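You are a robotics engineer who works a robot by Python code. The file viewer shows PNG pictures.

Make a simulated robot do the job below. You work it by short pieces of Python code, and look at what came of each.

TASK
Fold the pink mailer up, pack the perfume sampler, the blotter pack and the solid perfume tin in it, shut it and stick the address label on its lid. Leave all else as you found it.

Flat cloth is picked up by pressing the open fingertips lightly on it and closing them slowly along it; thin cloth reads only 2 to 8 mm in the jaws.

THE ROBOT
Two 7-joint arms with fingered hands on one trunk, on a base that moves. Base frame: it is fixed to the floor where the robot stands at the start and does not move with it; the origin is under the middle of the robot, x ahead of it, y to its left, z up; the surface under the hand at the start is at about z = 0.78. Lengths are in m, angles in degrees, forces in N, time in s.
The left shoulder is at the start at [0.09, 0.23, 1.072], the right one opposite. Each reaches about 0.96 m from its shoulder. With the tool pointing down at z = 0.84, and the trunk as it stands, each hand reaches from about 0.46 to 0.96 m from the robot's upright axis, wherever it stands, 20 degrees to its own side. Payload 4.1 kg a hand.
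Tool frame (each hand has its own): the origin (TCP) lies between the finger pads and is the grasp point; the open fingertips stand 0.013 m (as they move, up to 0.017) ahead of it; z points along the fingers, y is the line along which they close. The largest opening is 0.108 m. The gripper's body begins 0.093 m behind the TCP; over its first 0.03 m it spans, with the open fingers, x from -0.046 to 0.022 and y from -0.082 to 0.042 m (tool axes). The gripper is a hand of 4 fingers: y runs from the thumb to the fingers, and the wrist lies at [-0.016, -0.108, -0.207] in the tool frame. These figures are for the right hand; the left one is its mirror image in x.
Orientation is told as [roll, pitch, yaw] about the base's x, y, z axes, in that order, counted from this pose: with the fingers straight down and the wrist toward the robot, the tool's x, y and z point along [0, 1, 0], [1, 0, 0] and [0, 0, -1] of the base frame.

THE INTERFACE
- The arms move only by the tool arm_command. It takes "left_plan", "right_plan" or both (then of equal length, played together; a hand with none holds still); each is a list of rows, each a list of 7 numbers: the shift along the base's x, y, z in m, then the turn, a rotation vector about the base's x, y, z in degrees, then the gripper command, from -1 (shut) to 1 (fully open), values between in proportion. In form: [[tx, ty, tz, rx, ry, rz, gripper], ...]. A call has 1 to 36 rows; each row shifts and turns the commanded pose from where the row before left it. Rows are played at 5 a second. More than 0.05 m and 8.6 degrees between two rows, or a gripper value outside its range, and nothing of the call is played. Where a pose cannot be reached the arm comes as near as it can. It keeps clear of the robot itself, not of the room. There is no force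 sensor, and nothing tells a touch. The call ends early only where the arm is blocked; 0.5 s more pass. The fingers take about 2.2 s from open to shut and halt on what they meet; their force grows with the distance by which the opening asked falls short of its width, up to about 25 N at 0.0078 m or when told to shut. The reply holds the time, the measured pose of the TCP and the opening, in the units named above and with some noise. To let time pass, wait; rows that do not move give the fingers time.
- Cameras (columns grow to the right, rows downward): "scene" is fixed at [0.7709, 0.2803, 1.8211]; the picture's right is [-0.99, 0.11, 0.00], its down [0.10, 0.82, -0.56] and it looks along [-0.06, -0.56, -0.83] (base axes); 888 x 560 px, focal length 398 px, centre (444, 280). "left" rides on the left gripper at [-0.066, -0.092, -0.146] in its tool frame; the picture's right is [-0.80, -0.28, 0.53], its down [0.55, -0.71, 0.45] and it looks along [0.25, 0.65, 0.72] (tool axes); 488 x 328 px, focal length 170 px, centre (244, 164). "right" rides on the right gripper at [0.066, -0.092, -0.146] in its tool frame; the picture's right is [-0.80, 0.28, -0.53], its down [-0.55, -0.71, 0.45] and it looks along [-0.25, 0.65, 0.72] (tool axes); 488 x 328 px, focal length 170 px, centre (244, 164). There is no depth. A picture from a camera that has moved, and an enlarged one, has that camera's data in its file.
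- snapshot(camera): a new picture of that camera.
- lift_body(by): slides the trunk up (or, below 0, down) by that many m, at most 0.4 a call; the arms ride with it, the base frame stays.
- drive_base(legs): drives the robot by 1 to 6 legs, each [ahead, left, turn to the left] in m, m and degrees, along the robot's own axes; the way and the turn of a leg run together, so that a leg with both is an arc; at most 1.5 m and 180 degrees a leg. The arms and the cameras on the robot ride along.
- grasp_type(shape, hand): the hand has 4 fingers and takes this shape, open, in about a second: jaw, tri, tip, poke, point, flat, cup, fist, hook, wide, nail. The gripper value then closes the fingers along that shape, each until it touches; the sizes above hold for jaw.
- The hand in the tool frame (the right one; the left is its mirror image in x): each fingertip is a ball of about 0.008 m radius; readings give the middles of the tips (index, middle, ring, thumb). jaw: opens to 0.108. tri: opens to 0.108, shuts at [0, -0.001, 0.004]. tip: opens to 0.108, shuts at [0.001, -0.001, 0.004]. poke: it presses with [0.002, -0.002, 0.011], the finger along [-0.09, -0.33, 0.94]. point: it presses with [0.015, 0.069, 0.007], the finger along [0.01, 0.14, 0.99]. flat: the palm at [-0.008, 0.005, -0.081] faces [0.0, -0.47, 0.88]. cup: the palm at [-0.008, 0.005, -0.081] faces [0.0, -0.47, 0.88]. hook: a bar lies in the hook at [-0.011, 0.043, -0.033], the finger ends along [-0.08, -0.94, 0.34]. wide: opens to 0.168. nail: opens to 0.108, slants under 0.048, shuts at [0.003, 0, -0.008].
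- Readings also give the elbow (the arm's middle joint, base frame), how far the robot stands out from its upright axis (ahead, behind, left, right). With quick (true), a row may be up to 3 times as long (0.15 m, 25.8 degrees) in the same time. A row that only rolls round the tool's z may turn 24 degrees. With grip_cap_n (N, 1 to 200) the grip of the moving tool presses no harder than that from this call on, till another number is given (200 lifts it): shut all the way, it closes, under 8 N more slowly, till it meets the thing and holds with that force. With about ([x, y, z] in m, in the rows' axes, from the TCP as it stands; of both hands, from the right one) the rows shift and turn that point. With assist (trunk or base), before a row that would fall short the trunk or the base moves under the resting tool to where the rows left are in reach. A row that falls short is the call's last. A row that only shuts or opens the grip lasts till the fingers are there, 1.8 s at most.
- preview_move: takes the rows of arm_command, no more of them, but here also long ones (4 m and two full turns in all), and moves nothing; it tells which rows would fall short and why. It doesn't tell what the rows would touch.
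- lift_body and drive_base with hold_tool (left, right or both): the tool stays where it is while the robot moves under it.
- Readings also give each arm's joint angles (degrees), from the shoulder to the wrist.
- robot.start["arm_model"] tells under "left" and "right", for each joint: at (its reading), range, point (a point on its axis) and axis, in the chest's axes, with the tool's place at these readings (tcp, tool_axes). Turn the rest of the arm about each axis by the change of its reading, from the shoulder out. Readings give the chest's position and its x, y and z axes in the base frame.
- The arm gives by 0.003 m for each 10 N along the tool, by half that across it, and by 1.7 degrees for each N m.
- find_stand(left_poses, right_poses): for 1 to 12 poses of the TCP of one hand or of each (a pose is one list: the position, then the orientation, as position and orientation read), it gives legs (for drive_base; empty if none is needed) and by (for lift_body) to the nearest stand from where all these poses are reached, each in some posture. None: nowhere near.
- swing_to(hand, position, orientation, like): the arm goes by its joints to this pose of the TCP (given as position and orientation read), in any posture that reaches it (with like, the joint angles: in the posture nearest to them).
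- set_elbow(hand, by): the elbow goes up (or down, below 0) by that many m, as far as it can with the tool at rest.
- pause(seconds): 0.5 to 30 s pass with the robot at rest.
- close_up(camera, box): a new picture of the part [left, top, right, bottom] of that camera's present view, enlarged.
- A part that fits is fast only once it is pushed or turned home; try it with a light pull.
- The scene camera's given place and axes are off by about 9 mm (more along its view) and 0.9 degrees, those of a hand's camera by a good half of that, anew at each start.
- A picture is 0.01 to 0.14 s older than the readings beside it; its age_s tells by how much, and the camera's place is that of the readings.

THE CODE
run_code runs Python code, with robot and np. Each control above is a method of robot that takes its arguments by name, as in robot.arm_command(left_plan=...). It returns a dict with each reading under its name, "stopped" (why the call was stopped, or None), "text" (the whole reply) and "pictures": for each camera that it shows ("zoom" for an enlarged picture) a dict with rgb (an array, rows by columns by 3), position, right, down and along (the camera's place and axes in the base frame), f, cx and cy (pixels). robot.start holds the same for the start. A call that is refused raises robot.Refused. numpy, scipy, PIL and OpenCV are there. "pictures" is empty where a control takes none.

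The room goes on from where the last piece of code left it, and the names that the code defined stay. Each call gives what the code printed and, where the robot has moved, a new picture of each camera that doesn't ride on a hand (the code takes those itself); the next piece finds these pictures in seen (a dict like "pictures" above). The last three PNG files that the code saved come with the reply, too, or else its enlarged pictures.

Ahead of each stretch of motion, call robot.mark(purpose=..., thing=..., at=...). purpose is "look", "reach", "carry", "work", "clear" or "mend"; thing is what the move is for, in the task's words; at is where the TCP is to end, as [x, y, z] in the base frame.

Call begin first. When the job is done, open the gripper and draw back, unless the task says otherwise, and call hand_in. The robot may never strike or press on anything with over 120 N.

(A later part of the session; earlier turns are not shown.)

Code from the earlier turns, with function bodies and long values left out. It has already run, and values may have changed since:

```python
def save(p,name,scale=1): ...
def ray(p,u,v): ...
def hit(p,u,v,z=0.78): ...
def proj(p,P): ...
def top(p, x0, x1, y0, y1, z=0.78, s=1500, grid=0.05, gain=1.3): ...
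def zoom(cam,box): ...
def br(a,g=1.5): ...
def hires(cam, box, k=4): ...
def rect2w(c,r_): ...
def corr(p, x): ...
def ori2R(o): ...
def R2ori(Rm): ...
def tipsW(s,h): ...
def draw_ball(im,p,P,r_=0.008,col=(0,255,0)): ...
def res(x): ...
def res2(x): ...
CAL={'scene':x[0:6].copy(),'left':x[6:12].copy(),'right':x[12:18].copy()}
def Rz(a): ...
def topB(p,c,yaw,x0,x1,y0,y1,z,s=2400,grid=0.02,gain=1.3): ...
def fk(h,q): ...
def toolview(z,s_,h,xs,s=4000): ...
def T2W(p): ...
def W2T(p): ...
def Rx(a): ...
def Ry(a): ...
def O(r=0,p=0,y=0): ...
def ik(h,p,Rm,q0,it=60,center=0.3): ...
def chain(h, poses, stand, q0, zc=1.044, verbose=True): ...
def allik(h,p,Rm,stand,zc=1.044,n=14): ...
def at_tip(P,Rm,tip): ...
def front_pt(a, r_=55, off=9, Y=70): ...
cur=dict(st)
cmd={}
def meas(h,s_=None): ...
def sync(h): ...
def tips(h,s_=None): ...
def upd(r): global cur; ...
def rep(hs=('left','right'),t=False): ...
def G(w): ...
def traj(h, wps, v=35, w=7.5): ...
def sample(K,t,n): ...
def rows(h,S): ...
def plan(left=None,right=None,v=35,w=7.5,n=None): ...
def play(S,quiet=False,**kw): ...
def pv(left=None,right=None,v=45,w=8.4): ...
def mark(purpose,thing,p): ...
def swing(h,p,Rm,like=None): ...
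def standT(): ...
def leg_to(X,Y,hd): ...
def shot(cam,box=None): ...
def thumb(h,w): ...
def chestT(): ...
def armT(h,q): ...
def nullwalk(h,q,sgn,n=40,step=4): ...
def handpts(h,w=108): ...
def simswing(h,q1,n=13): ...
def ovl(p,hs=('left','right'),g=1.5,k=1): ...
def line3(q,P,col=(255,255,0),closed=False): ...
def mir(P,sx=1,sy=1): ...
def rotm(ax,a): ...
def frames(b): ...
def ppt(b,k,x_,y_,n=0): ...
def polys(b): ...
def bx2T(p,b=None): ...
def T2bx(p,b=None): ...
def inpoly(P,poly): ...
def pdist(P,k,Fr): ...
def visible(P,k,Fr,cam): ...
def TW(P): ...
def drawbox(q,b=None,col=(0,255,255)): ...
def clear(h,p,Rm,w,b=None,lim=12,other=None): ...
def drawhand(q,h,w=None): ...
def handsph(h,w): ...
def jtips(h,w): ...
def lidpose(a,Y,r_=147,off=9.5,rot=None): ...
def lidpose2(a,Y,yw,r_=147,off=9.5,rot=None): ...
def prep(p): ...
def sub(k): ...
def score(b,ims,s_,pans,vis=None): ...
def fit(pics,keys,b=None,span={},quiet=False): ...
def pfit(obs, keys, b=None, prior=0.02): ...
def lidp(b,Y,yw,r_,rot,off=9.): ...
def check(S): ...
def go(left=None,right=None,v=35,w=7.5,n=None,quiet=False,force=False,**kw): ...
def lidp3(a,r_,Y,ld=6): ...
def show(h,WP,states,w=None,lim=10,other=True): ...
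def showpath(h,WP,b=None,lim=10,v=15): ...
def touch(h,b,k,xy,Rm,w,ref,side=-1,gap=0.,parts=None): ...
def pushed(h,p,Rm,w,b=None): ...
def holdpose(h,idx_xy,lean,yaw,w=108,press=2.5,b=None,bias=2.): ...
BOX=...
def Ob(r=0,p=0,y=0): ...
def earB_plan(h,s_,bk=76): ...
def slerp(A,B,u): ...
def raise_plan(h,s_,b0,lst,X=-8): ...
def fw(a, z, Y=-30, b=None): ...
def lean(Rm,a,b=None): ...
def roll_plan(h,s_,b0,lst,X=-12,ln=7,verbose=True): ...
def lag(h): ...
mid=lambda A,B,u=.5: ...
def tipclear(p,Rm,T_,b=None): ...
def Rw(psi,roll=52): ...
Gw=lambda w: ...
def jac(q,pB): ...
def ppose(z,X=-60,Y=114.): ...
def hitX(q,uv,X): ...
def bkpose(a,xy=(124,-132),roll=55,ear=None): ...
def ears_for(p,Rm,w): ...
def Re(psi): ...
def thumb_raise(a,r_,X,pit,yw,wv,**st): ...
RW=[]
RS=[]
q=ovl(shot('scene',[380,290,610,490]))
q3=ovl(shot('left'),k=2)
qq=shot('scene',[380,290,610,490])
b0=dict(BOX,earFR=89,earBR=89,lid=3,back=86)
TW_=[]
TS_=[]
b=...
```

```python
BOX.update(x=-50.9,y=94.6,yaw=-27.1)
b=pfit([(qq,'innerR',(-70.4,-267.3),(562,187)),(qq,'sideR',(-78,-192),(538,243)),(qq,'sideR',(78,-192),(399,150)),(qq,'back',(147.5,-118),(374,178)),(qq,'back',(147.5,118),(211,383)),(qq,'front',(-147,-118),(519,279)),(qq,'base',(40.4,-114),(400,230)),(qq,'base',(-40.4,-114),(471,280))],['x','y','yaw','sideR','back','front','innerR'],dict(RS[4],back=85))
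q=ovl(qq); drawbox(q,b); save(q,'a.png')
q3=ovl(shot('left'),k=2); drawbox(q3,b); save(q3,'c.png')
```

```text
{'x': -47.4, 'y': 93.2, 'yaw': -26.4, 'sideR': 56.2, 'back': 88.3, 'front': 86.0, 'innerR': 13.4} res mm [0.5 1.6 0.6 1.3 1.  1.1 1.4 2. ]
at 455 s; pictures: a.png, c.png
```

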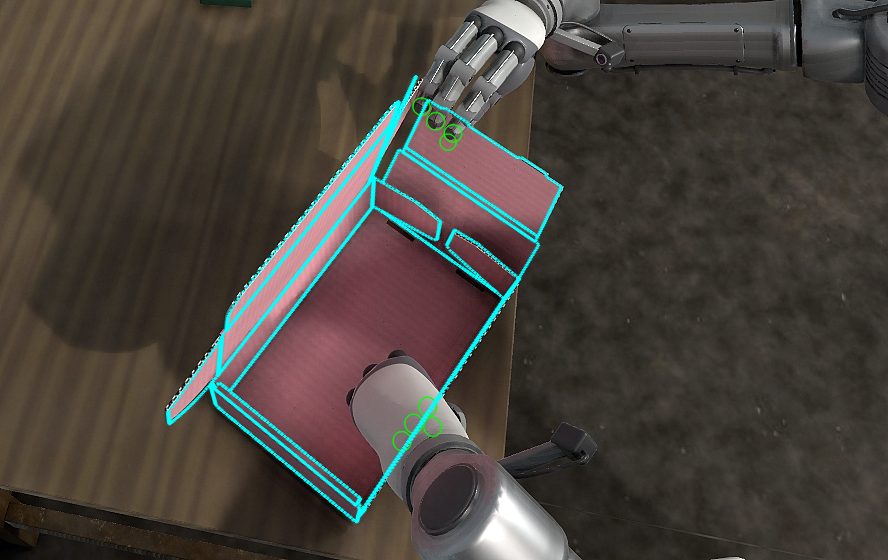

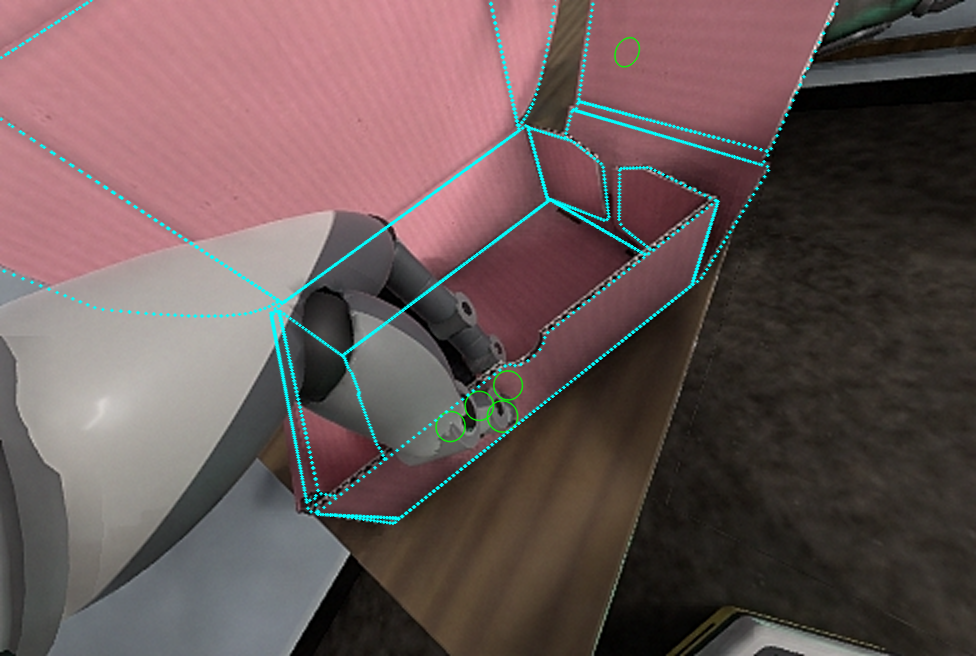

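```python
BOX.update(x=b['x'],y=b['y'],yaw=b['yaw'],front=86.5,back=88); ex_=Rz(BOX['yaw'])[:,0]; ey_=Rz(BOX['yaw'])[:,1]
b0=dict(BOX,earFR=89,earBR=89,lid=5,back=87)
TW_=[];TS_=[]
for a,th,r_,X,pit,yw in [(72,18,112,42,-72,90),(84,26,110,30,-74,87),(90,38,106,8,-76,82)]:
    wp,b=thumb_raise(a,r_,X,pit,yw,62,stripR=th/2,innerR=th/2); TW_.append(wp+(10,)); TS_.append(b)
    print(a,np.round(wp[0]),np.round(T2bx(wp[0])),'idx',np.round(T2bx(wp[0]+wp[1]@jtips('right',62)[0])),'thumb',np.round(T2bx(wp[0]+wp[1]@jtips('right',62)[3])),clear('right',wp[0],wp[1],62,b,14,other=(*cmd['left'],0)))
print(np.round(T2bx(cmd['right'][0])))
go(right=TW_,v=12)
rep()
qq=shot('scene',[380,290,610,490]); q=ovl(qq); save(q,'b.png'); drawbox(q,b); save(q,'a.png')
q3=ovl(shot('left'),k=2); drawbox(q3,b); save(q3,'c.png')
```

```text
72 [-77. -52. 144.] [  38. -143.  144.] idx [  29. -127.  179.] thumb [  42. -153.  107.] ring/wingR -3, thumb/innerR 0
84 [-75. -23. 147.] [  27. -116.  147.] idx [  19. -102.  182.] thumb [  30. -125.  109.] ring/lid 12, ring/wingR 8, thumb/innerR 0
90 [-87.   0. 142.] [   5. -101.  142.] idx [ -2. -87. 178.] thumb [   8. -108.  104.] thumb/innerR 0
[  34. -174.  129.]
right t=457.1 pos [-87.    0.2 142.3] err [ 0.5 -0.2  0.7] [-0.3 -0.   0.1] w 0.061 q [36, 62, -55, 100, 19, 53, 51]
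left t=457.1 pos [-106.1  152.4   47.6] err [-0.   0.2  5.3] [-0.1  0.2  0.2] w 0.0 q [54, 32, -56, 138, 37, -100, 84]
right t=457.1 pos [-87.    0.2 142.3] err [ 0.5 -0.2  0.7] [-0.3 -0.   0.1] w 0.061 q [36, 62, -55, 100, 19, 53, 51]
at 457 s; pictures: scene, b.png, a.png, c.png
```

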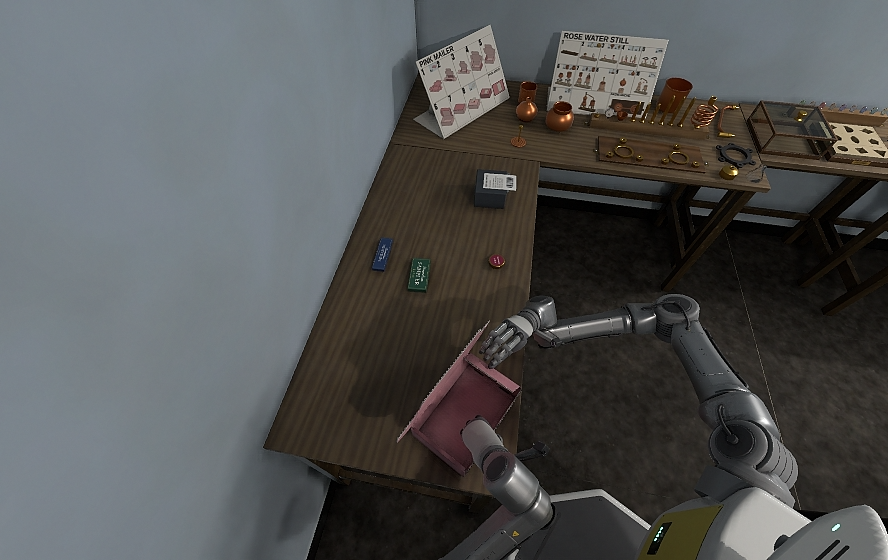

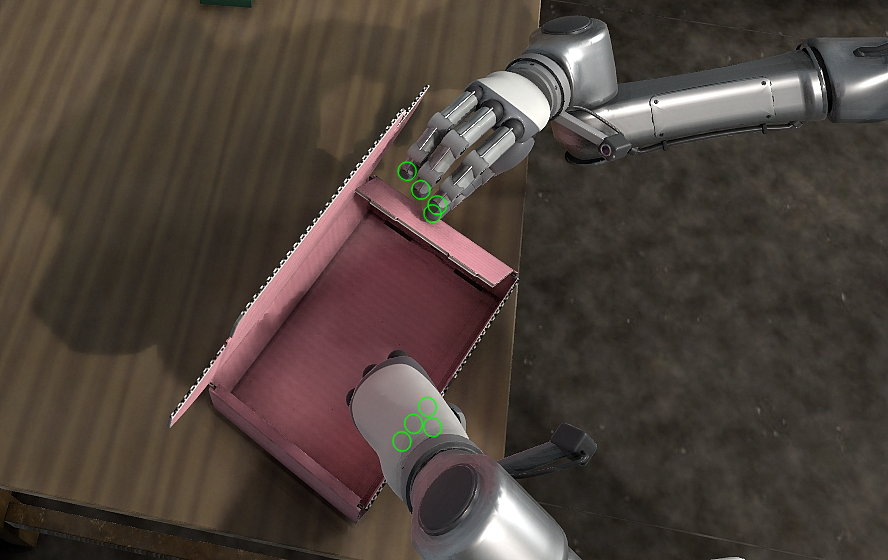

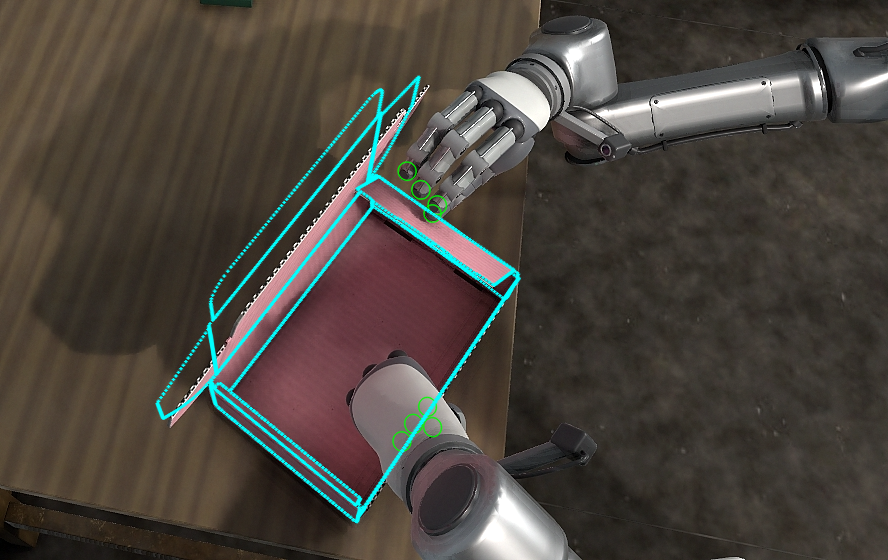

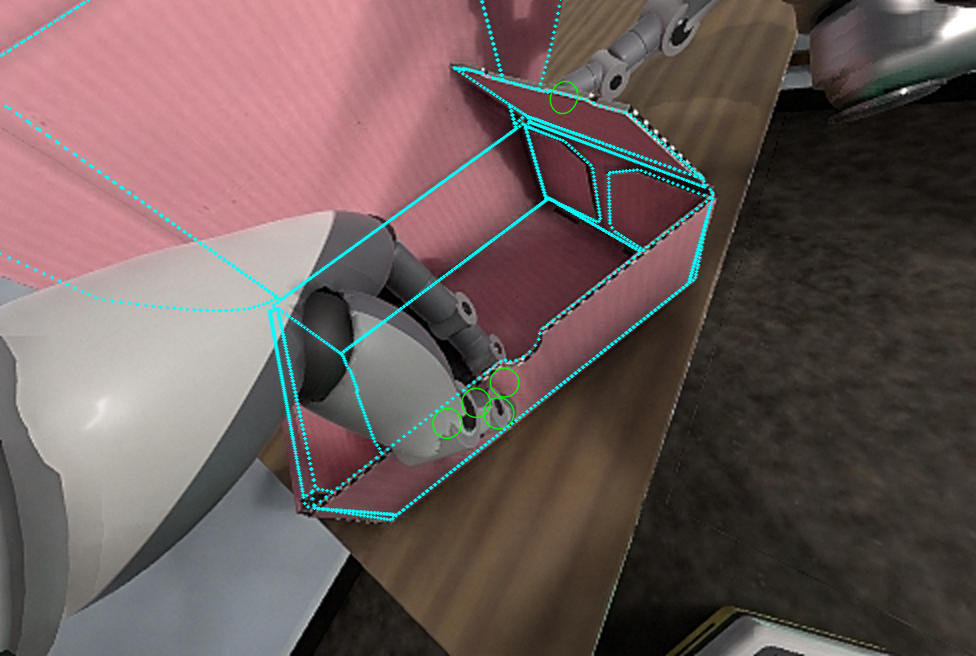

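```python
b0=dict(BOX,earFR=90,earBR=90,lid=10,back=88,sideR=90)
def thumb_at(P,pit,yw,wv=62):
    Rm=Ob(0,pit,yw); return (bx2T(P)-Rm@jtips('right',wv)[3],Rm,G(wv))
SW=[thumb_at((2,-121,91),-84,73),thumb_at((-5,-129,76),-90,65),thumb_at((-6,-129.6,57),-88,65),thumb_at((-6,-129.6,54),-70,76)]
for wp,th in zip(SW,(26,10,10,30)):
    b=dict(b0,stripR=th/2,innerR=th/2); print(np.round(T2bx(wp[0])),'idx',np.round(T2bx(wp[0]+wp[1]@jtips('right',62)[0])),clear('right',wp[0],wp[1],62,b,25,other=(*cmd['left'],0)))
showpath('right',SW,dict(b0,stripR=25,innerR=25),lim=14)
S=plan(right=SW,v=12); print(len(S['right']),check(S))
chain('right',[('s%d'%i,w[0],w[1]) for i,w in enumerate(SW)],standT(),cur['right_joint angles'])
```

```text
[  -1. -118.  130.] idx [  -7. -108.  167.] thumb/sideR 12, thumb/stripR 6, thumb/innerR -1, wrist/TABLE 17
[  -9. -130.  115.] idx [ -16. -122.  153.] thumb/earFR 14, thumb/earBR 18, thumb/sideR 1, thumb/stripR 0, thumb/innerR 0, wrist/TABLE 18
[ -10. -129.   96.] idx [ -16. -120.  134.] thumb/earFR 3, thumb/earBR 8, thumb/sideR 0, thumb/stripR 7, index/innerR 2, wrist/TABLE 17
[  -7. -118.   91.] idx [ -12. -100.  126.] thumb/earFR 3, thumb/earBR 8, thumb/sideR 0, thumb/stripR 10, index/innerR -0
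0 [-95.  -7. 135.] thumb/stripR 12, thumb/innerR 5
1 [-102.  -13.  128.] thumb/sideR 11, thumb/stripR 5, thumb/innerR 4
2 [-110.  -17.  118.] thumb/sideR 3, thumb/stripR 1, thumb/innerR 1
3 [-113.  -19.  106.] thumb/earFR 8, thumb/earBR 12, thumb/sideR -0, thumb/stripR 0, thumb/innerR 5
4 [-113.  -18.   95.] thumb/earFR 3, thumb/earBR 8, thumb/sideR 0, thumb/stripR 7, thumb/innerR 14
5 [-111.  -15.   94.] thumb/earFR 3, thumb/earBR 8, thumb/sideR 0, thumb/stripR 9
6 [-108.  -12.   93.] thumb/earFR 3, thumb/earBR 8, thumb/sideR 0, thumb/stripR 9
7 [-106.  -10.   91.] thumb/earFR 3, thumb/earBR 8, thumb/sideR 0, thumb/stripR 10
8 True
s0         [ 23  54 -41 101  17  50  48] err 0.000 0.0 margin 43 elbow [-578 -173   58] wrist [-238 -181   44]
s1         [ 14  47 -33 103  15  48  42] err 0.000 0.0 margin 40 elbow [-603 -134    8] wrist [-265 -161    6]
s2         [ 14  47 -34 101  13  49  43] err 0.000 0.0 margin 42 elbow [-606 -131    5] wrist [-268 -162   -5]
s3         [ 26  59 -46  99   7  48  56] err 0.000 0.0 margin 44 elbow [-581 -191   89] wrist [-244 -196   60]
at 457 s; pictures: scene
```

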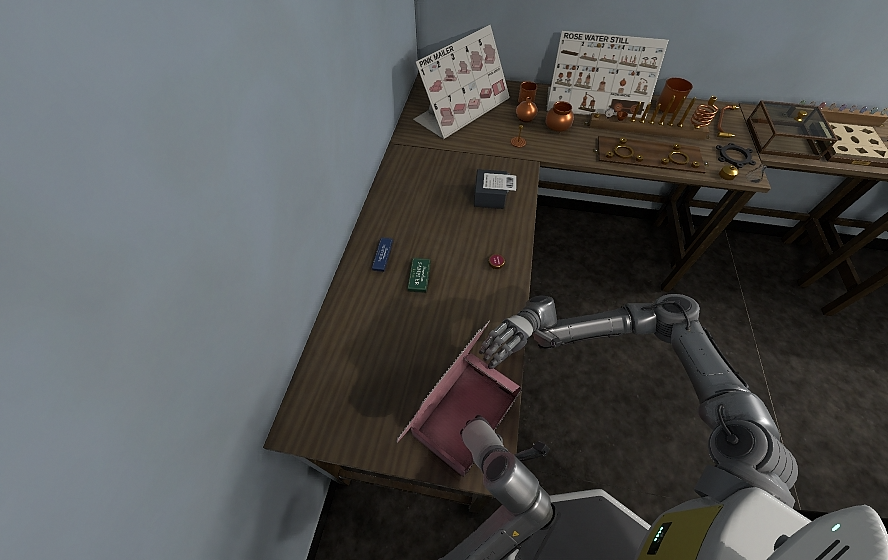

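```python
mark('work','right inner panel of the pink mailer',SW[2][0])
go(right=SW[:2],v=9,w=5)
rep()
b=dict(b0,stripR=10,innerR=10)
qq=shot('scene',[380,290,610,490]); q=ovl(qq); save(q,'b.png'); drawbox(q,b); save(q,'a.png')
q3=ovl(shot('left'),k=2); drawbox(q3,b); save(q3,'c.png')
```

```text
right t=458.6 pos [-112.9  -17.8  116.3] err [0.6 1.1 1.7] [-0.1 -0.3 -0.2] w 0.0596 q [16, 54, -41, 108, 27, 49, 30]
left t=458.6 pos [-106.1  152.4   47.6] err [-0.   0.2  5.3] [-0.1  0.2  0.2] w 0.0 q [54, 32, -56, 138, 37, -100, 84]
right t=458.6 pos [-112.9  -17.8  116.3] err [0.6 1.1 1.7] [-0.1 -0.3 -0.2] w 0.0596 q [16, 54, -41, 108, 27, 49, 30]
at 459 s; pictures: scene, b.png, a.png, c.png
```

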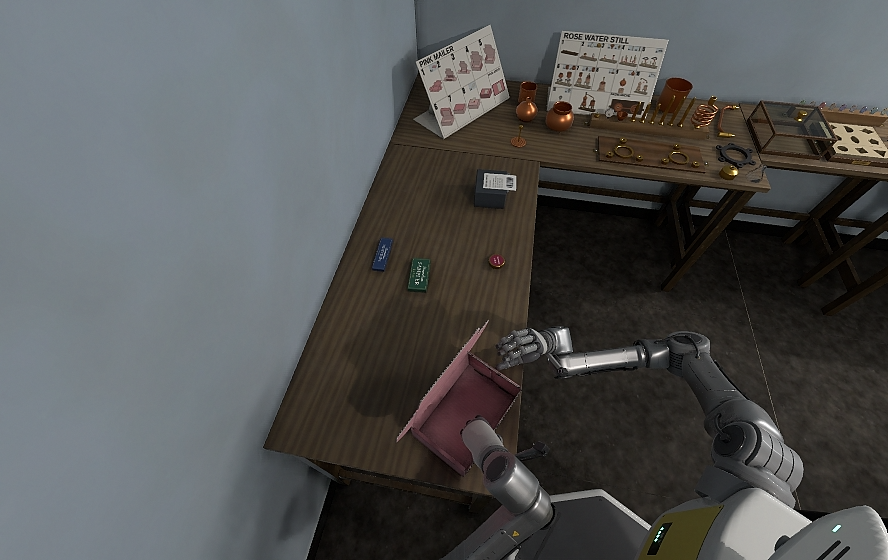

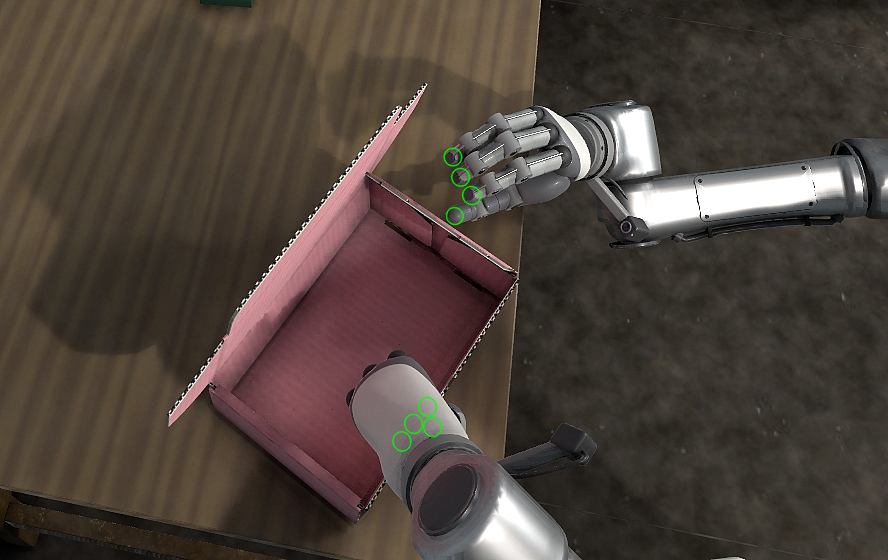

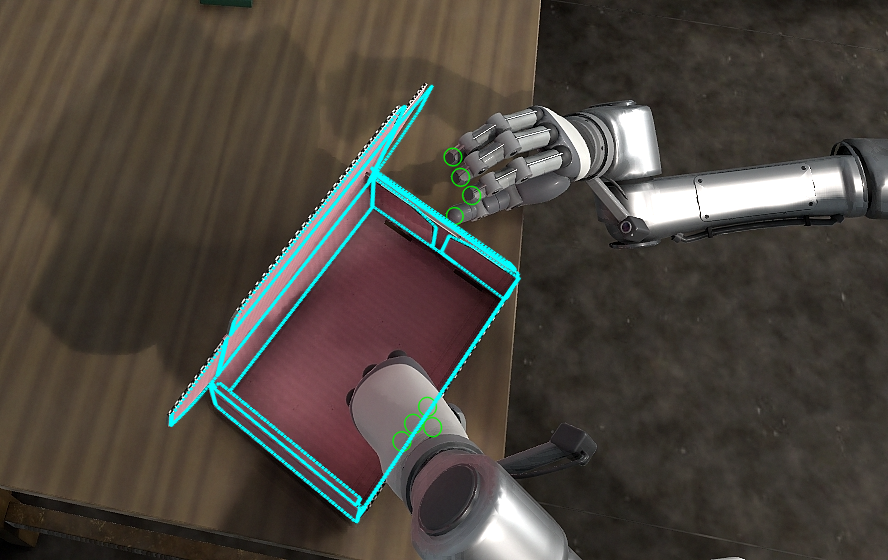

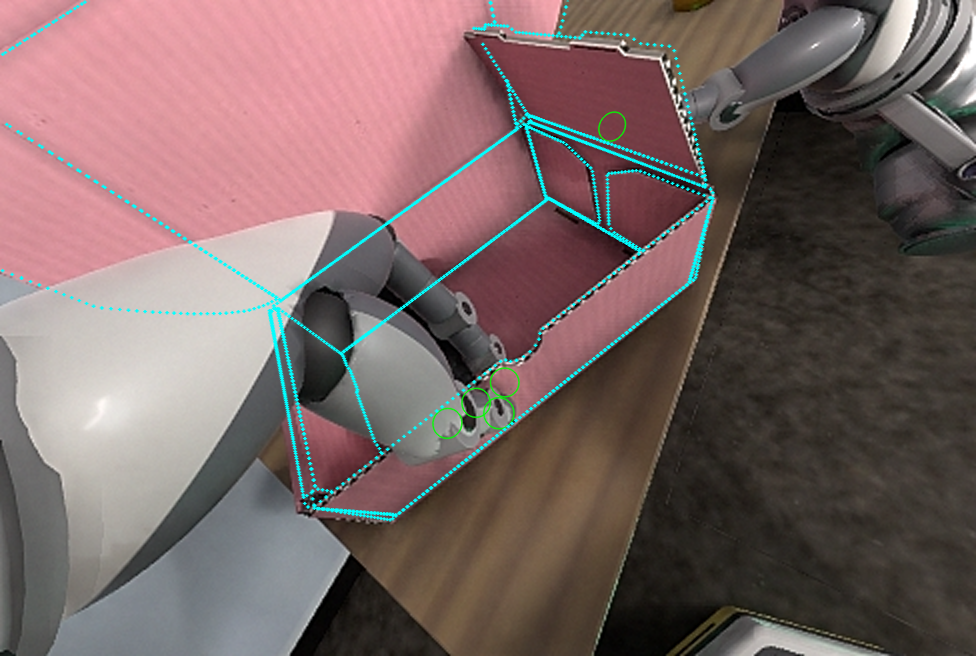

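```python
b=pfit([(qq,'back',(147.5,-118),(371,177)),(qq,'back',(147.5,118),(211,384)),(qq,'front',(-147,-118),(519,279)),(qq,'sideR',(-78,-192),(516,272)),(qq,'base',(76,-118),(371,208)),(qq,'innerR',(-70.4,-267.3),(516,271)),(qq,'innerR',(70.4,-267.3),(366,174))],['x','y','yaw','back','front','innerR'],dict(b0,stripR=12,innerR=12))
print(np.round([T2bx(t,b) for t in tips('right')],1))
W2_,S2_=roll_plan('right','R',dict(b0,x=b['x'],y=b['y'],yaw=b['yaw'],lid=20),[(90,55,28,53,54,129.6),(90,80,40,51,54,129.6),(90,98,48,49,50,129.5),(90,116,56,47,46,129.5),(90,135,65,45,42,129.4),(90,152,74,44,37,129.4),(90,166,82,43,33,129.4)],X=0,ln=5)
```

```text
{'x': -49.7, 'y': 95.2, 'yaw': -25.6, 'back': 84.9, 'front': 87.1, 'innerR': 11.2} res mm [0.7 1.  1.4 4.2 2.  7.8 2.3]
[[ -14.4 -122.1  154.4]
 [   2.  -130.5  154.6]
 [  17.2 -142.3  155.1]
 [  -3.5 -127.8   80.5]]
55 pit -49 w 62 [  -8. -107.   88.] thumb/earFR 5, thumb/earBR 6, thumb/sideR 1, thumb/stripR 7, index/innerR 0
80 pit -32 w 57 [  -9. -100.   78.] thumb/earFR 4, thumb/earBR 7, thumb/sideR 0, thumb/stripR 7, index/innerR 0
98 pit -22 w 53 [ -9. -99.  68.] thumb/earFR 3, thumb/earBR 7, thumb/sideR 0, index/innerR 0
116 pit -14 w 46 [ -10. -100.   58.] thumb/earFR 3, thumb/sideR 0, thumb/stripR 8, index/innerR 0
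135 pit -5 w 37 [ -10. -103.   49.] thumb/earFR 3, thumb/sideR 0, thumb/stripR 7, index/innerR 0
152 pit 0 w 27 [ -10. -107.   42.] thumb/earFR 3, thumb/sideR 0, thumb/stripR 7, index/innerR 0
166 pit 3 w 18 [ -10. -112.   37.] thumb/earFR 3, thumb/sideR 1, thumb/stripR 7, index/innerR 0
at 459 s; pictures: none, as the robot has not moved
```

```python
qq=corr(hires('scene',[405,335,535,480],k=6),CAL['scene']); q=ovl(qq); save(q,'b.png')
b=dict(b0,stripR=14,innerR=14); drawbox(q,b); save(q,'a.png')
```

```text
at 459 s; pictures: b.png, a.png
```

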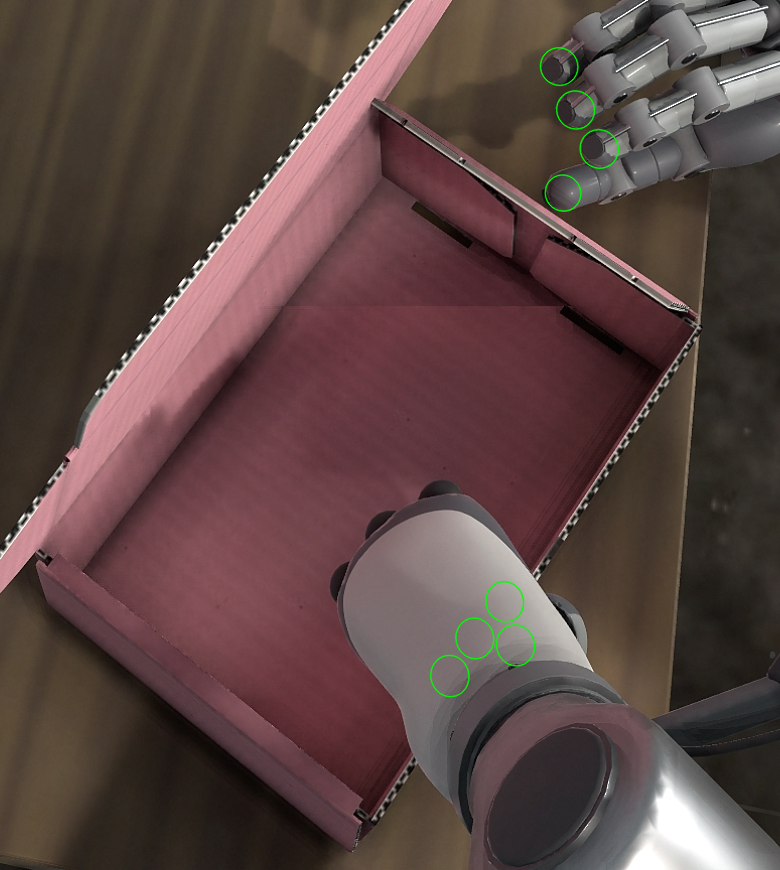

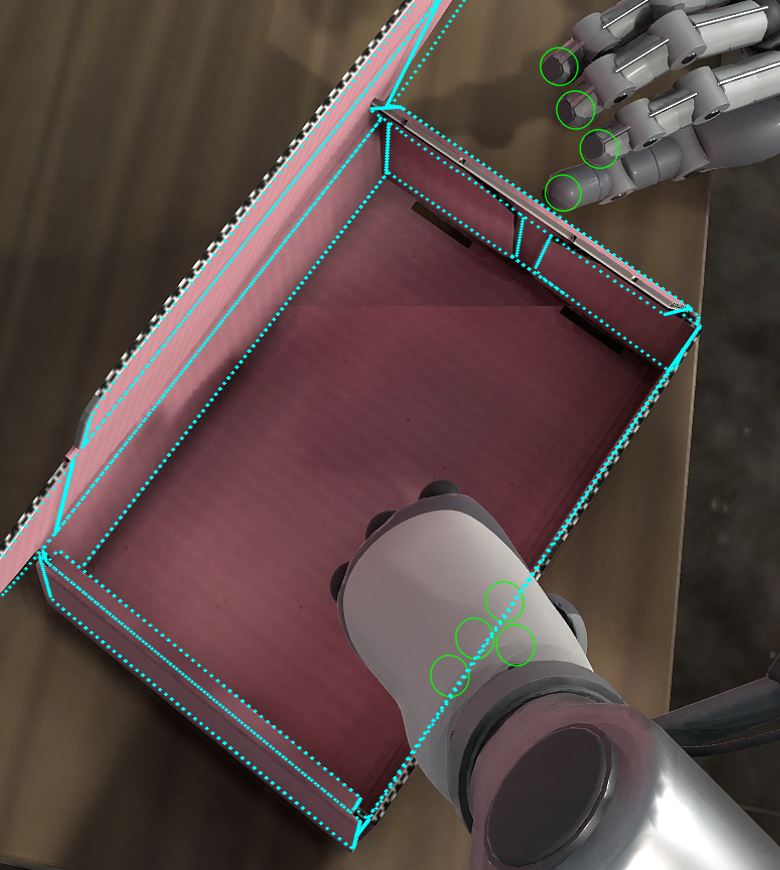

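```python
b=pfit([(qq,'base',(75,-117),(382,178)),(qq,'front',(-147,-118),(699,327)),(qq,'front',(-147,118),(366,821)),(qq,'back',(147.5,118),(43,556)),(qq,'base',(40.4,-114),(442,225)),(qq,'base',(-40.4,-114),(591,330)),(qq,'sideL',(-76,120.5),(353,849)),(qq,'sideL',(76,120.5),(46,599))],['x','y','yaw','back','front'],dict(b0,stripR=14,innerR=14))
print(np.round([T2bx(t,b) for t in tips('right')],1))
BOX.update(x=b['x'],y=b['y'],yaw=b['yaw'],front=b['front']); ex_=Rz(BOX['yaw'])[:,0]; ey_=Rz(BOX['yaw'])[:,1]
b0=dict(BOX,earFR=90,earBR=90,lid=20,back=88,sideR=90)
W2_,S2_=roll_plan('right','R',b0,[(90,55,28,53,54,129.4),(90,80,40,51,54,129.4),(90,98,48,49,50,129.3),(90,116,56,47,46,129.3),(90,135,65,45,42,129.3),(90,152,74,44,37,129.3),(90,166,82,43,33,129.3)],X=0,ln=5,verbose=False)
WP=[thumb_at((-5,-129.4,59),-84,69),thumb_at((-6,-129.4,54),-68,78),W2_[0],W2_[1]]
showpath('right',WP,dict(b0,stripR=45,innerR=45),lim=12,v=9)
```

```text
{'x': -46.0, 'y': 93.5, 'yaw': -26.3, 'back': 90.0, 'front': 85.9} res mm [0.6 0.6 0.7 0.6 0.6 0.7 3.2 3.2]
[[ -17.  -122.3  154.4]
 [  -0.6 -130.6  154.6]
 [  14.9 -142.2  155.1]
 [  -6.  -127.9   80.5]]
0 [-111.  -18.  106.] thumb/earFR 7, thumb/sideR 0, thumb/stripR 1, thumb/innerR 6
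1 [-109.  -17.   98.] thumb/earFR 3, thumb/earBR 8, thumb/sideR -0, thumb/stripR 5, thumb/innerR 12
2 [-107.  -13.   95.] thumb/earFR 3, thumb/earBR 8, thumb/sideR 0, thumb/stripR 7
3 [-105.  -10.   92.] thumb/earFR 3, thumb/earBR 8, thumb/sideR 0, thumb/stripR 9
4 [-103.   -7.   90.] thumb/earFR 3, thumb/earBR 8, thumb/sideR 0, thumb/stripR 10
5 [-102.   -4.   89.] thumb/earFR 4, thumb/earBR 7, thumb/sideR 1, thumb/stripR 9
6 [-101.   -0.   88.] thumb/earFR 5, thumb/earBR 6, thumb/sideR 1, thumb/stripR 8
7 [-100.    2.   86.] thumb/earFR 5, thumb/earBR 6, thumb/sideR 1, thumb/stripR 8
8 [-99.   5.  82.] thumb/earFR 5, thumb/earBR 6, thumb/sideR 1, thumb/stripR 8
9 [-98.   8.  78.] thumb/earFR 4, thumb/earBR 7, thumb/sideR 0, thumb/stripR 7, index/innerR 10
at 459 s; pictures: none, as the robot has not moved
```

```python
mark('work','right inner panel of the pink mailer',W2_[-1][0])
go(right=WP,v=9,w=5)
rep(t=True)
b=dict(S2_[1])
qq=corr(hires('scene',[405,335,535,480],k=6),CAL['scene']); q=ovl(qq); drawbox(q,b); save(q,'a.png')
q2=ovl(shot('right'),k=2); drawbox(q2,b); save(q2,'b.png')
q3=ovl(shot('left'),k=2); drawbox(q3,b); save(q3,'c.png')
```

```text
right t=461.9 pos [-99.2   7.9  77.1] err [-1.1  0.1 -0.6] [ 0.4 -0.1 -0. ] w 0.0565 q [62, 72, -79, 101, -13, 43, 75]
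left t=461.9 pos [-105.9  152.6   47.5] err [0.1 0.5 5.2] [-0.   0.1  0.2] w 0.0 q [54, 32, -56, 138, 37, -100, 84]
   tips [[-108.2, 141.5, 44.2], [-97.8, 157.9, 42.3], [-90.0, 174.2, 44.3], [-114.9, 158.2, 45.7]] tool [[-9.0, 5.8, 5.1], [10.2, 2.8, 3.0], [26.8, -2.1, -2.4], [-1.2, -10.3, 2.5]]
right t=461.9 pos [-99.2   7.9  77.1] err [-1.1  0.1 -0.6] [ 0.4 -0.1 -0. ] w 0.0565 q [62, 72, -79, 101, -13, 43, 75]
   tips [[-94.0, 40.9, 92.3], [-76.9, 33.4, 93.8], [-62.0, 24.2, 98.8], [-107.6, -21.9, 55.6]] tool [[8.7, 35.5, 3.4], [-10.0, 36.2, 3.9], [-27.8, 36.7, 0.1], [-3.8, -37.4, 2.4]]
at 462 s; pictures: scene, a.png, b.png, c.png
```

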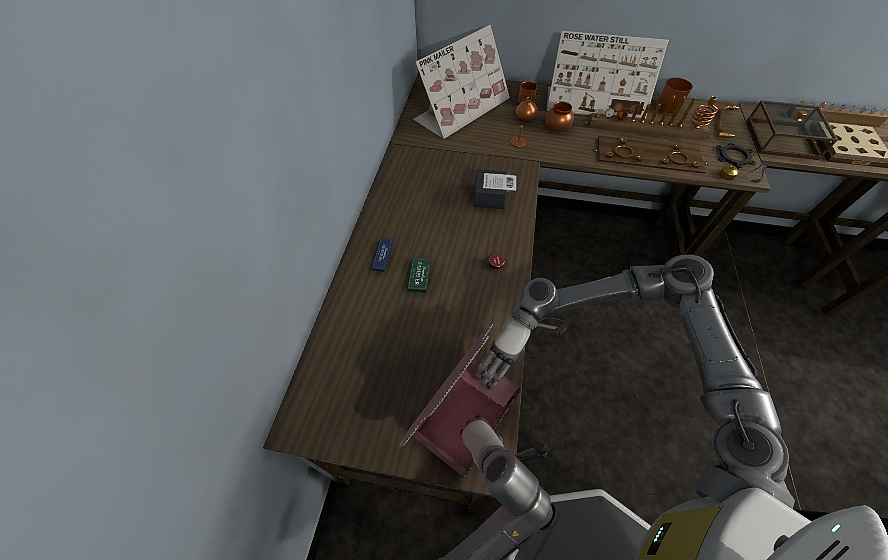

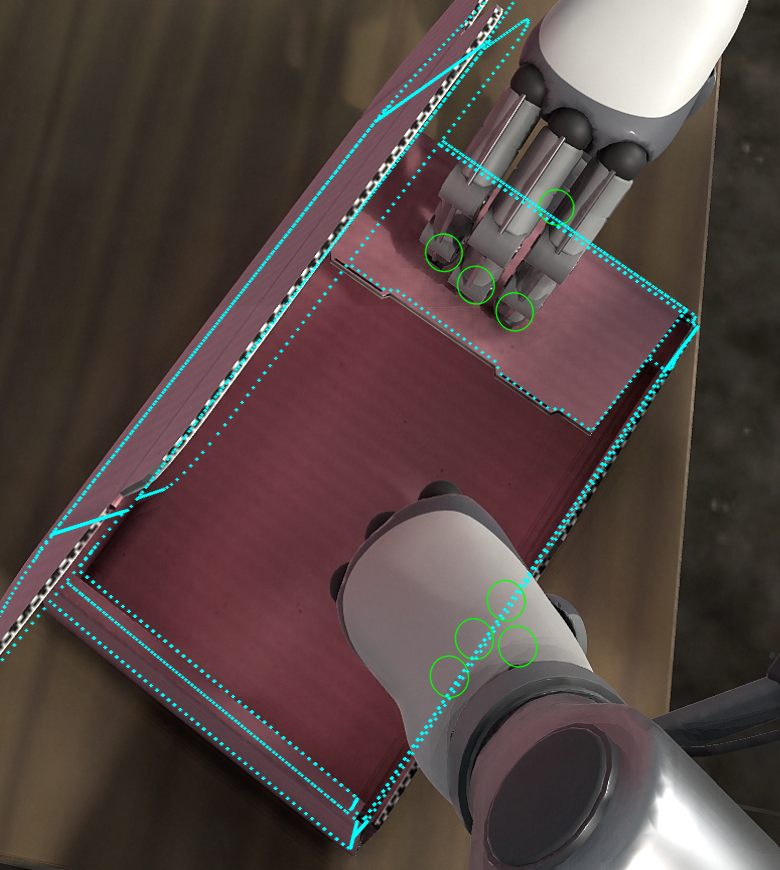

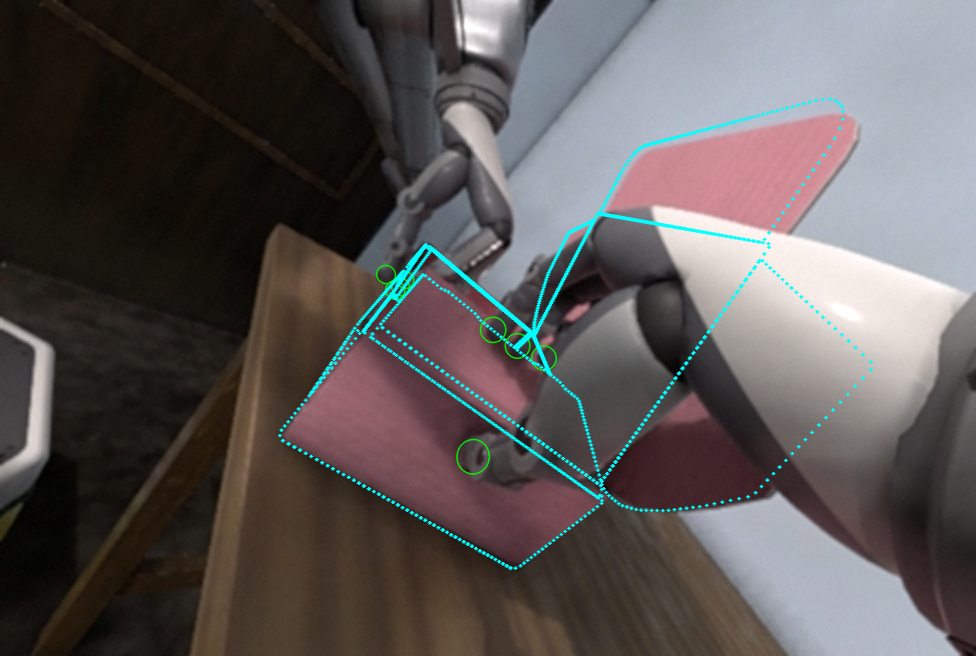

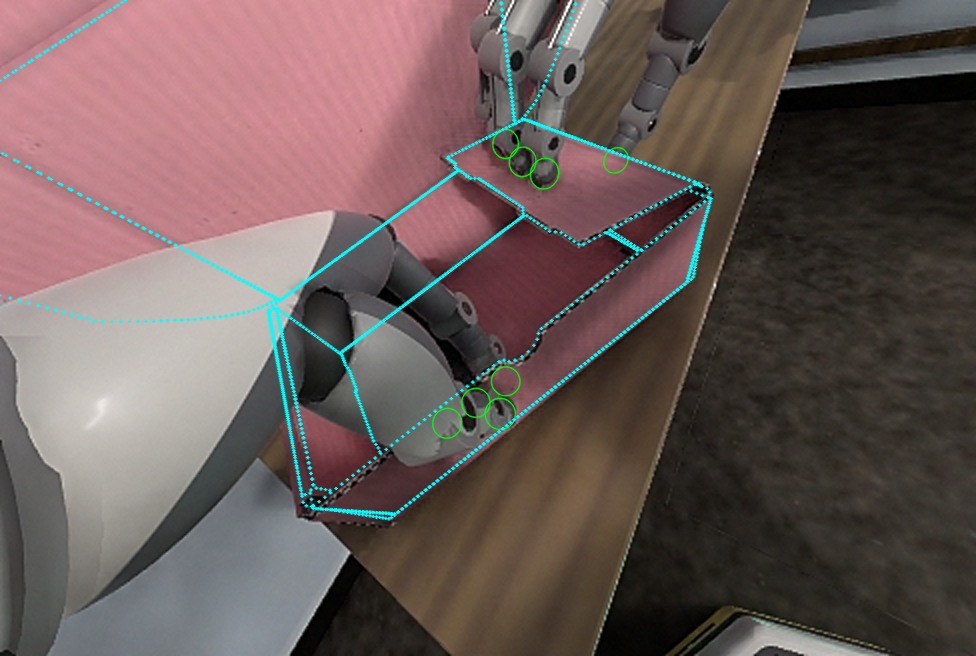

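```python
for i in (2,3,4):
    go(right=[W2_[i]],v=6,w=4)
    if lag('right')>4.5: break
rep(t=True)
b=dict(S2_[i])
qq=corr(hires('scene',[405,335,535,480],k=6),CAL['scene']); q=ovl(qq); drawbox(q,b); save(q,'a.png')
q2=ovl(shot('right'),k=2); drawbox(q2,b); save(q2,'b.png')
q3=ovl(shot('left'),k=2); drawbox(q3,b); save(q3,'c.png')
```

```text
right t=463.0 pos [-98.1   8.   68.4] err [-0.1 -1.3  0.6] [ 0.1 -0.1  0. ] w 0.0485 q [71, 73, -87, 102, -22, 40, 85]
right t=464.1 pos [-98.1  10.2  59.1] err [0.7 1.6 1. ] [ 0.2 -0.3 -0.2] w 0.0447 q [78, 72, -94, 102, -30, 38, 94]
right t=465.2 pos [-101.3    7.    50.1] err [-0.6  1.3  0.9] [ 0.1 -0.   0.1] w 0.0373 q [88, 70, -102, 102, -37, 37, 102]
left t=465.2 pos [-104.2  152.8   48.9] err [1.8 0.6 6.6] [-0.1  0.2  0.3] w 0.0 q [54, 32, -56, 138, 37, -100, 84]
   tips [[-106.4, 141.6, 45.6], [-96.1, 158.1, 43.7], [-88.0, 174.4, 44.8], [-113.1, 158.3, 47.1]] tool [[-9.0, 5.8, 5.1], [10.2, 2.8, 3.0], [27.2, -1.8, -1.6], [-1.2, -10.3, 2.5]]
right t=465.2 pos [-101.3    7.    50.1] err [-0.6  1.3  0.9] [ 0.1 -0.   0.1] w 0.0373 q [88, 70, -102, 102, -37, 37, 102]
   tips [[-96.2, 35.2, 47.8], [-79.4, 27.8, 49.9], [-66.8, 17.3, 54.6], [-110.5, -16.4, 45.4]] tool [[8.0, 27.2, 4.2], [-10.5, 28.1, 3.8], [-26.8, 24.5, 0.1], [-1.7, -25.4, 2.5]]
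at 466 s; pictures: scene, a.png, b.png, c.png
```

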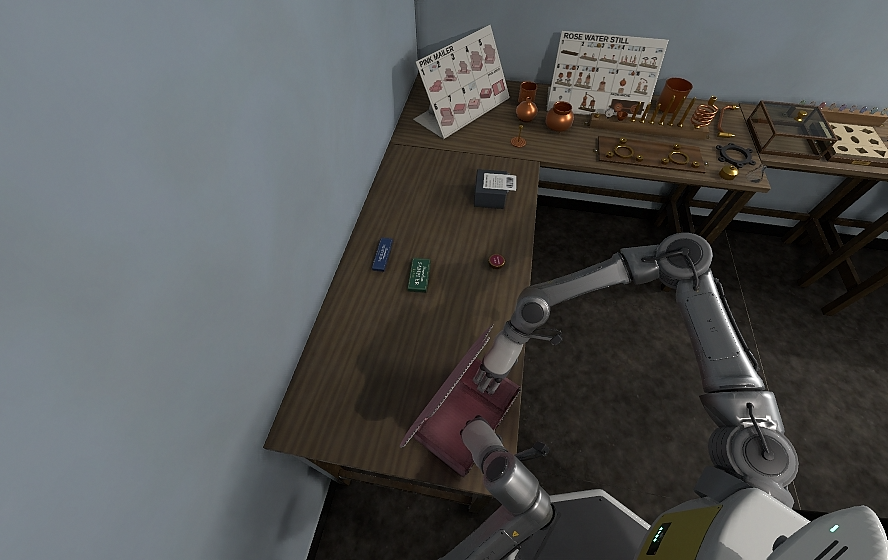

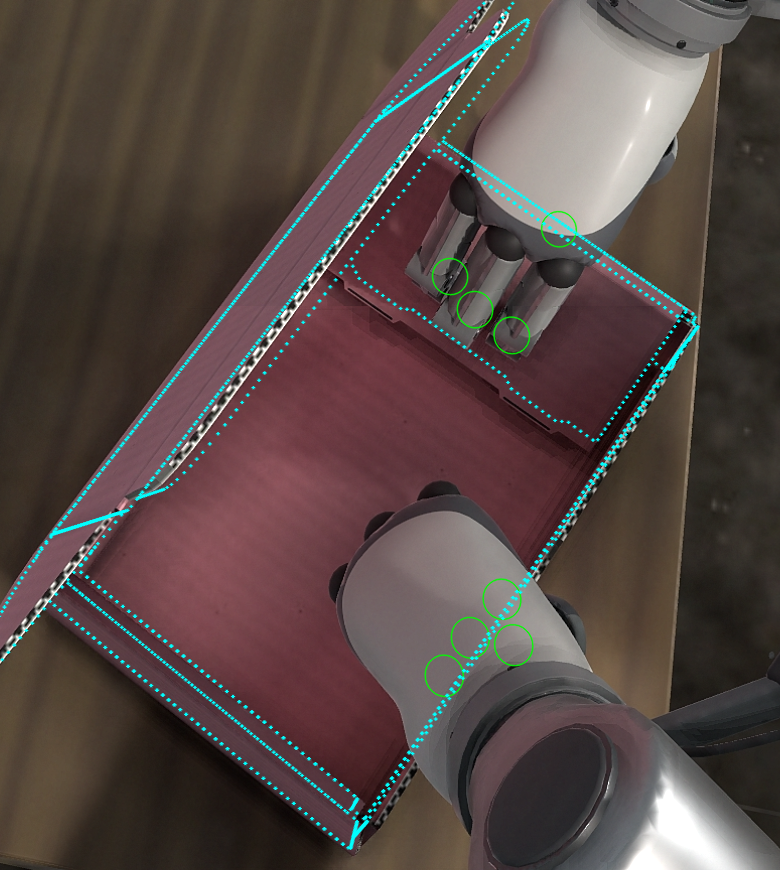

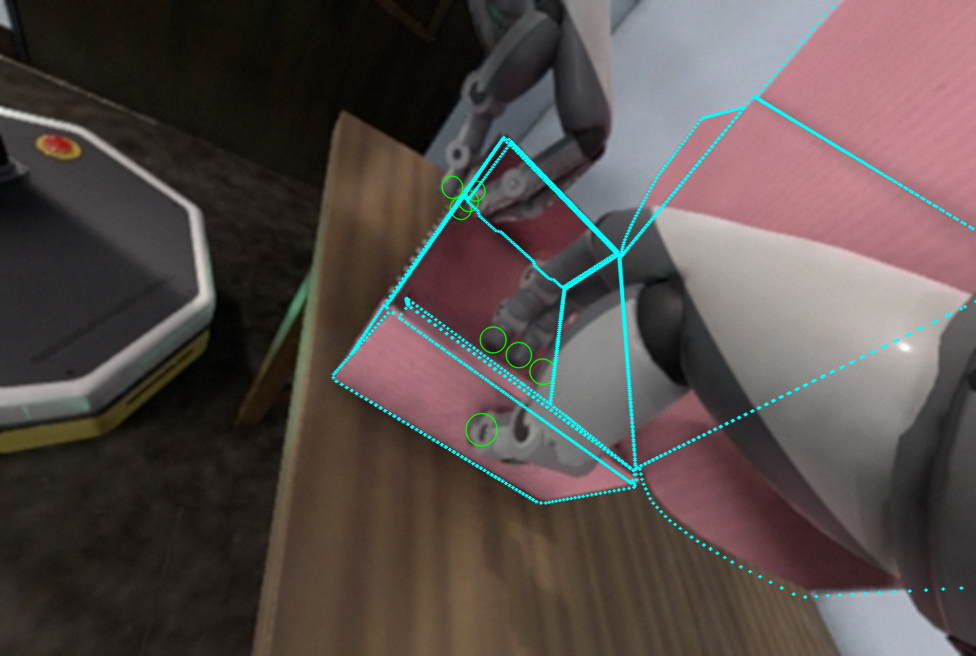

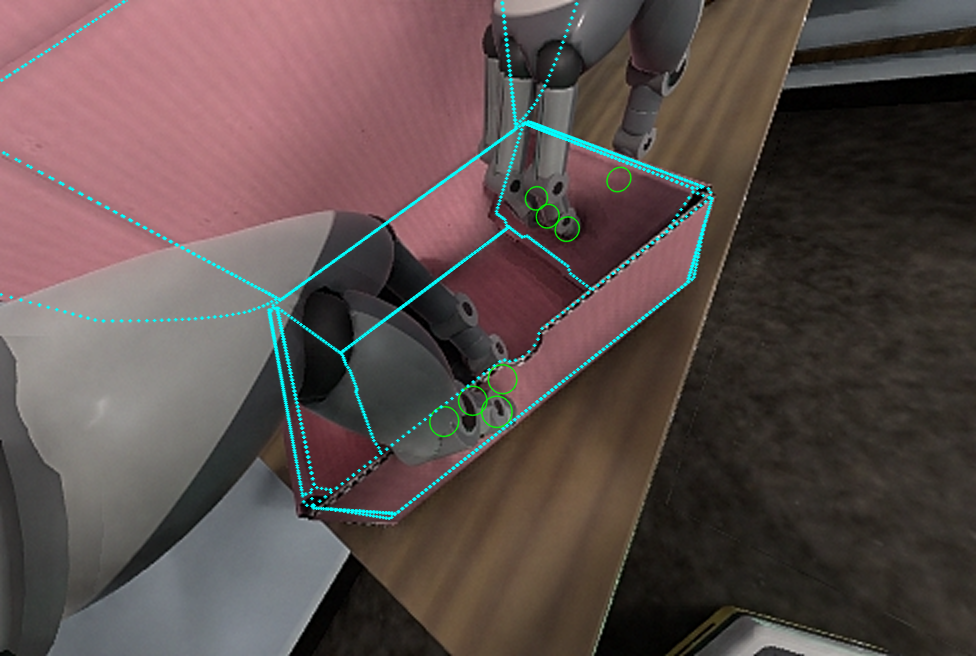

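```python
for i in (5,6):
    go(right=[W2_[i]],v=6,w=4)
    if lag('right')>4.5: break
rep(t=True)
print(np.round([T2bx(t) for t in tips('right')],1))
b=dict(S2_[i])
qq=corr(hires('scene',[405,335,535,480],k=6),CAL['scene']); q=ovl(qq); save(q,'a.png')
q2=ovl(shot('right'),k=2); save(q2,'b.png')
q3=ovl(shot('left',[220,40,400,160])); save(q3,'c.png',2)
```

```text
right t=466.4 pos [-102.5    2.5   42.6] err [0.4 0.5 0.9] [ 0.2  0.  -0.1] w 0.0304 q [92, 68, -107, 102, -42, 37, 108]
right t=467.8 pos [-104.    -1.1   40.6] err [0.9 1.  3.8] [ 0.1 -0.4  0.2] w 0.0237 q [95, 68, -109, 101, -44, 38, 111]
left t=467.8 pos [-104.6  152.4   48.8] err [1.4 0.3 6.5] [-0.2  0.1  0.1] w 0.0 q [54, 32, -56, 138, 37, -100, 84]
   tips [[-105.9, 142.5, 45.9], [-96.5, 157.7, 43.6], [-89.2, 174.3, 45.0], [-113.0, 157.4, 46.4]] tool [[-7.5, 5.7, 4.4], [10.2, 2.8, 3.0], [26.8, -2.7, -1.8], [-1.2, -9.5, 3.0]]
right t=467.8 pos [-104.    -1.1   40.6] err [0.9 1.  3.8] [ 0.1 -0.4  0.2] w 0.0237 q [95, 68, -109, 101, -44, 38, 111]
   tips [[-104.5, 17.3, 37.3], [-87.4, 11.2, 36.8], [-72.1, 2.0, 42.0], [-110.3, -13.4, 40.6]] tool [[8.8, 16.4, 1.6], [-9.1, 18.6, 3.7], [-27.3, 16.9, 0.2], [0.2, -13.8, 0.7]]
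[[ -18.7  -94.3   37.3]
 [  -0.7  -92.1   36.8]
 [  17.1  -93.6   42. ]
 [ -10.3 -124.4   40.6]]
at 468 s; pictures: scene, a.png, b.png, c.png
```

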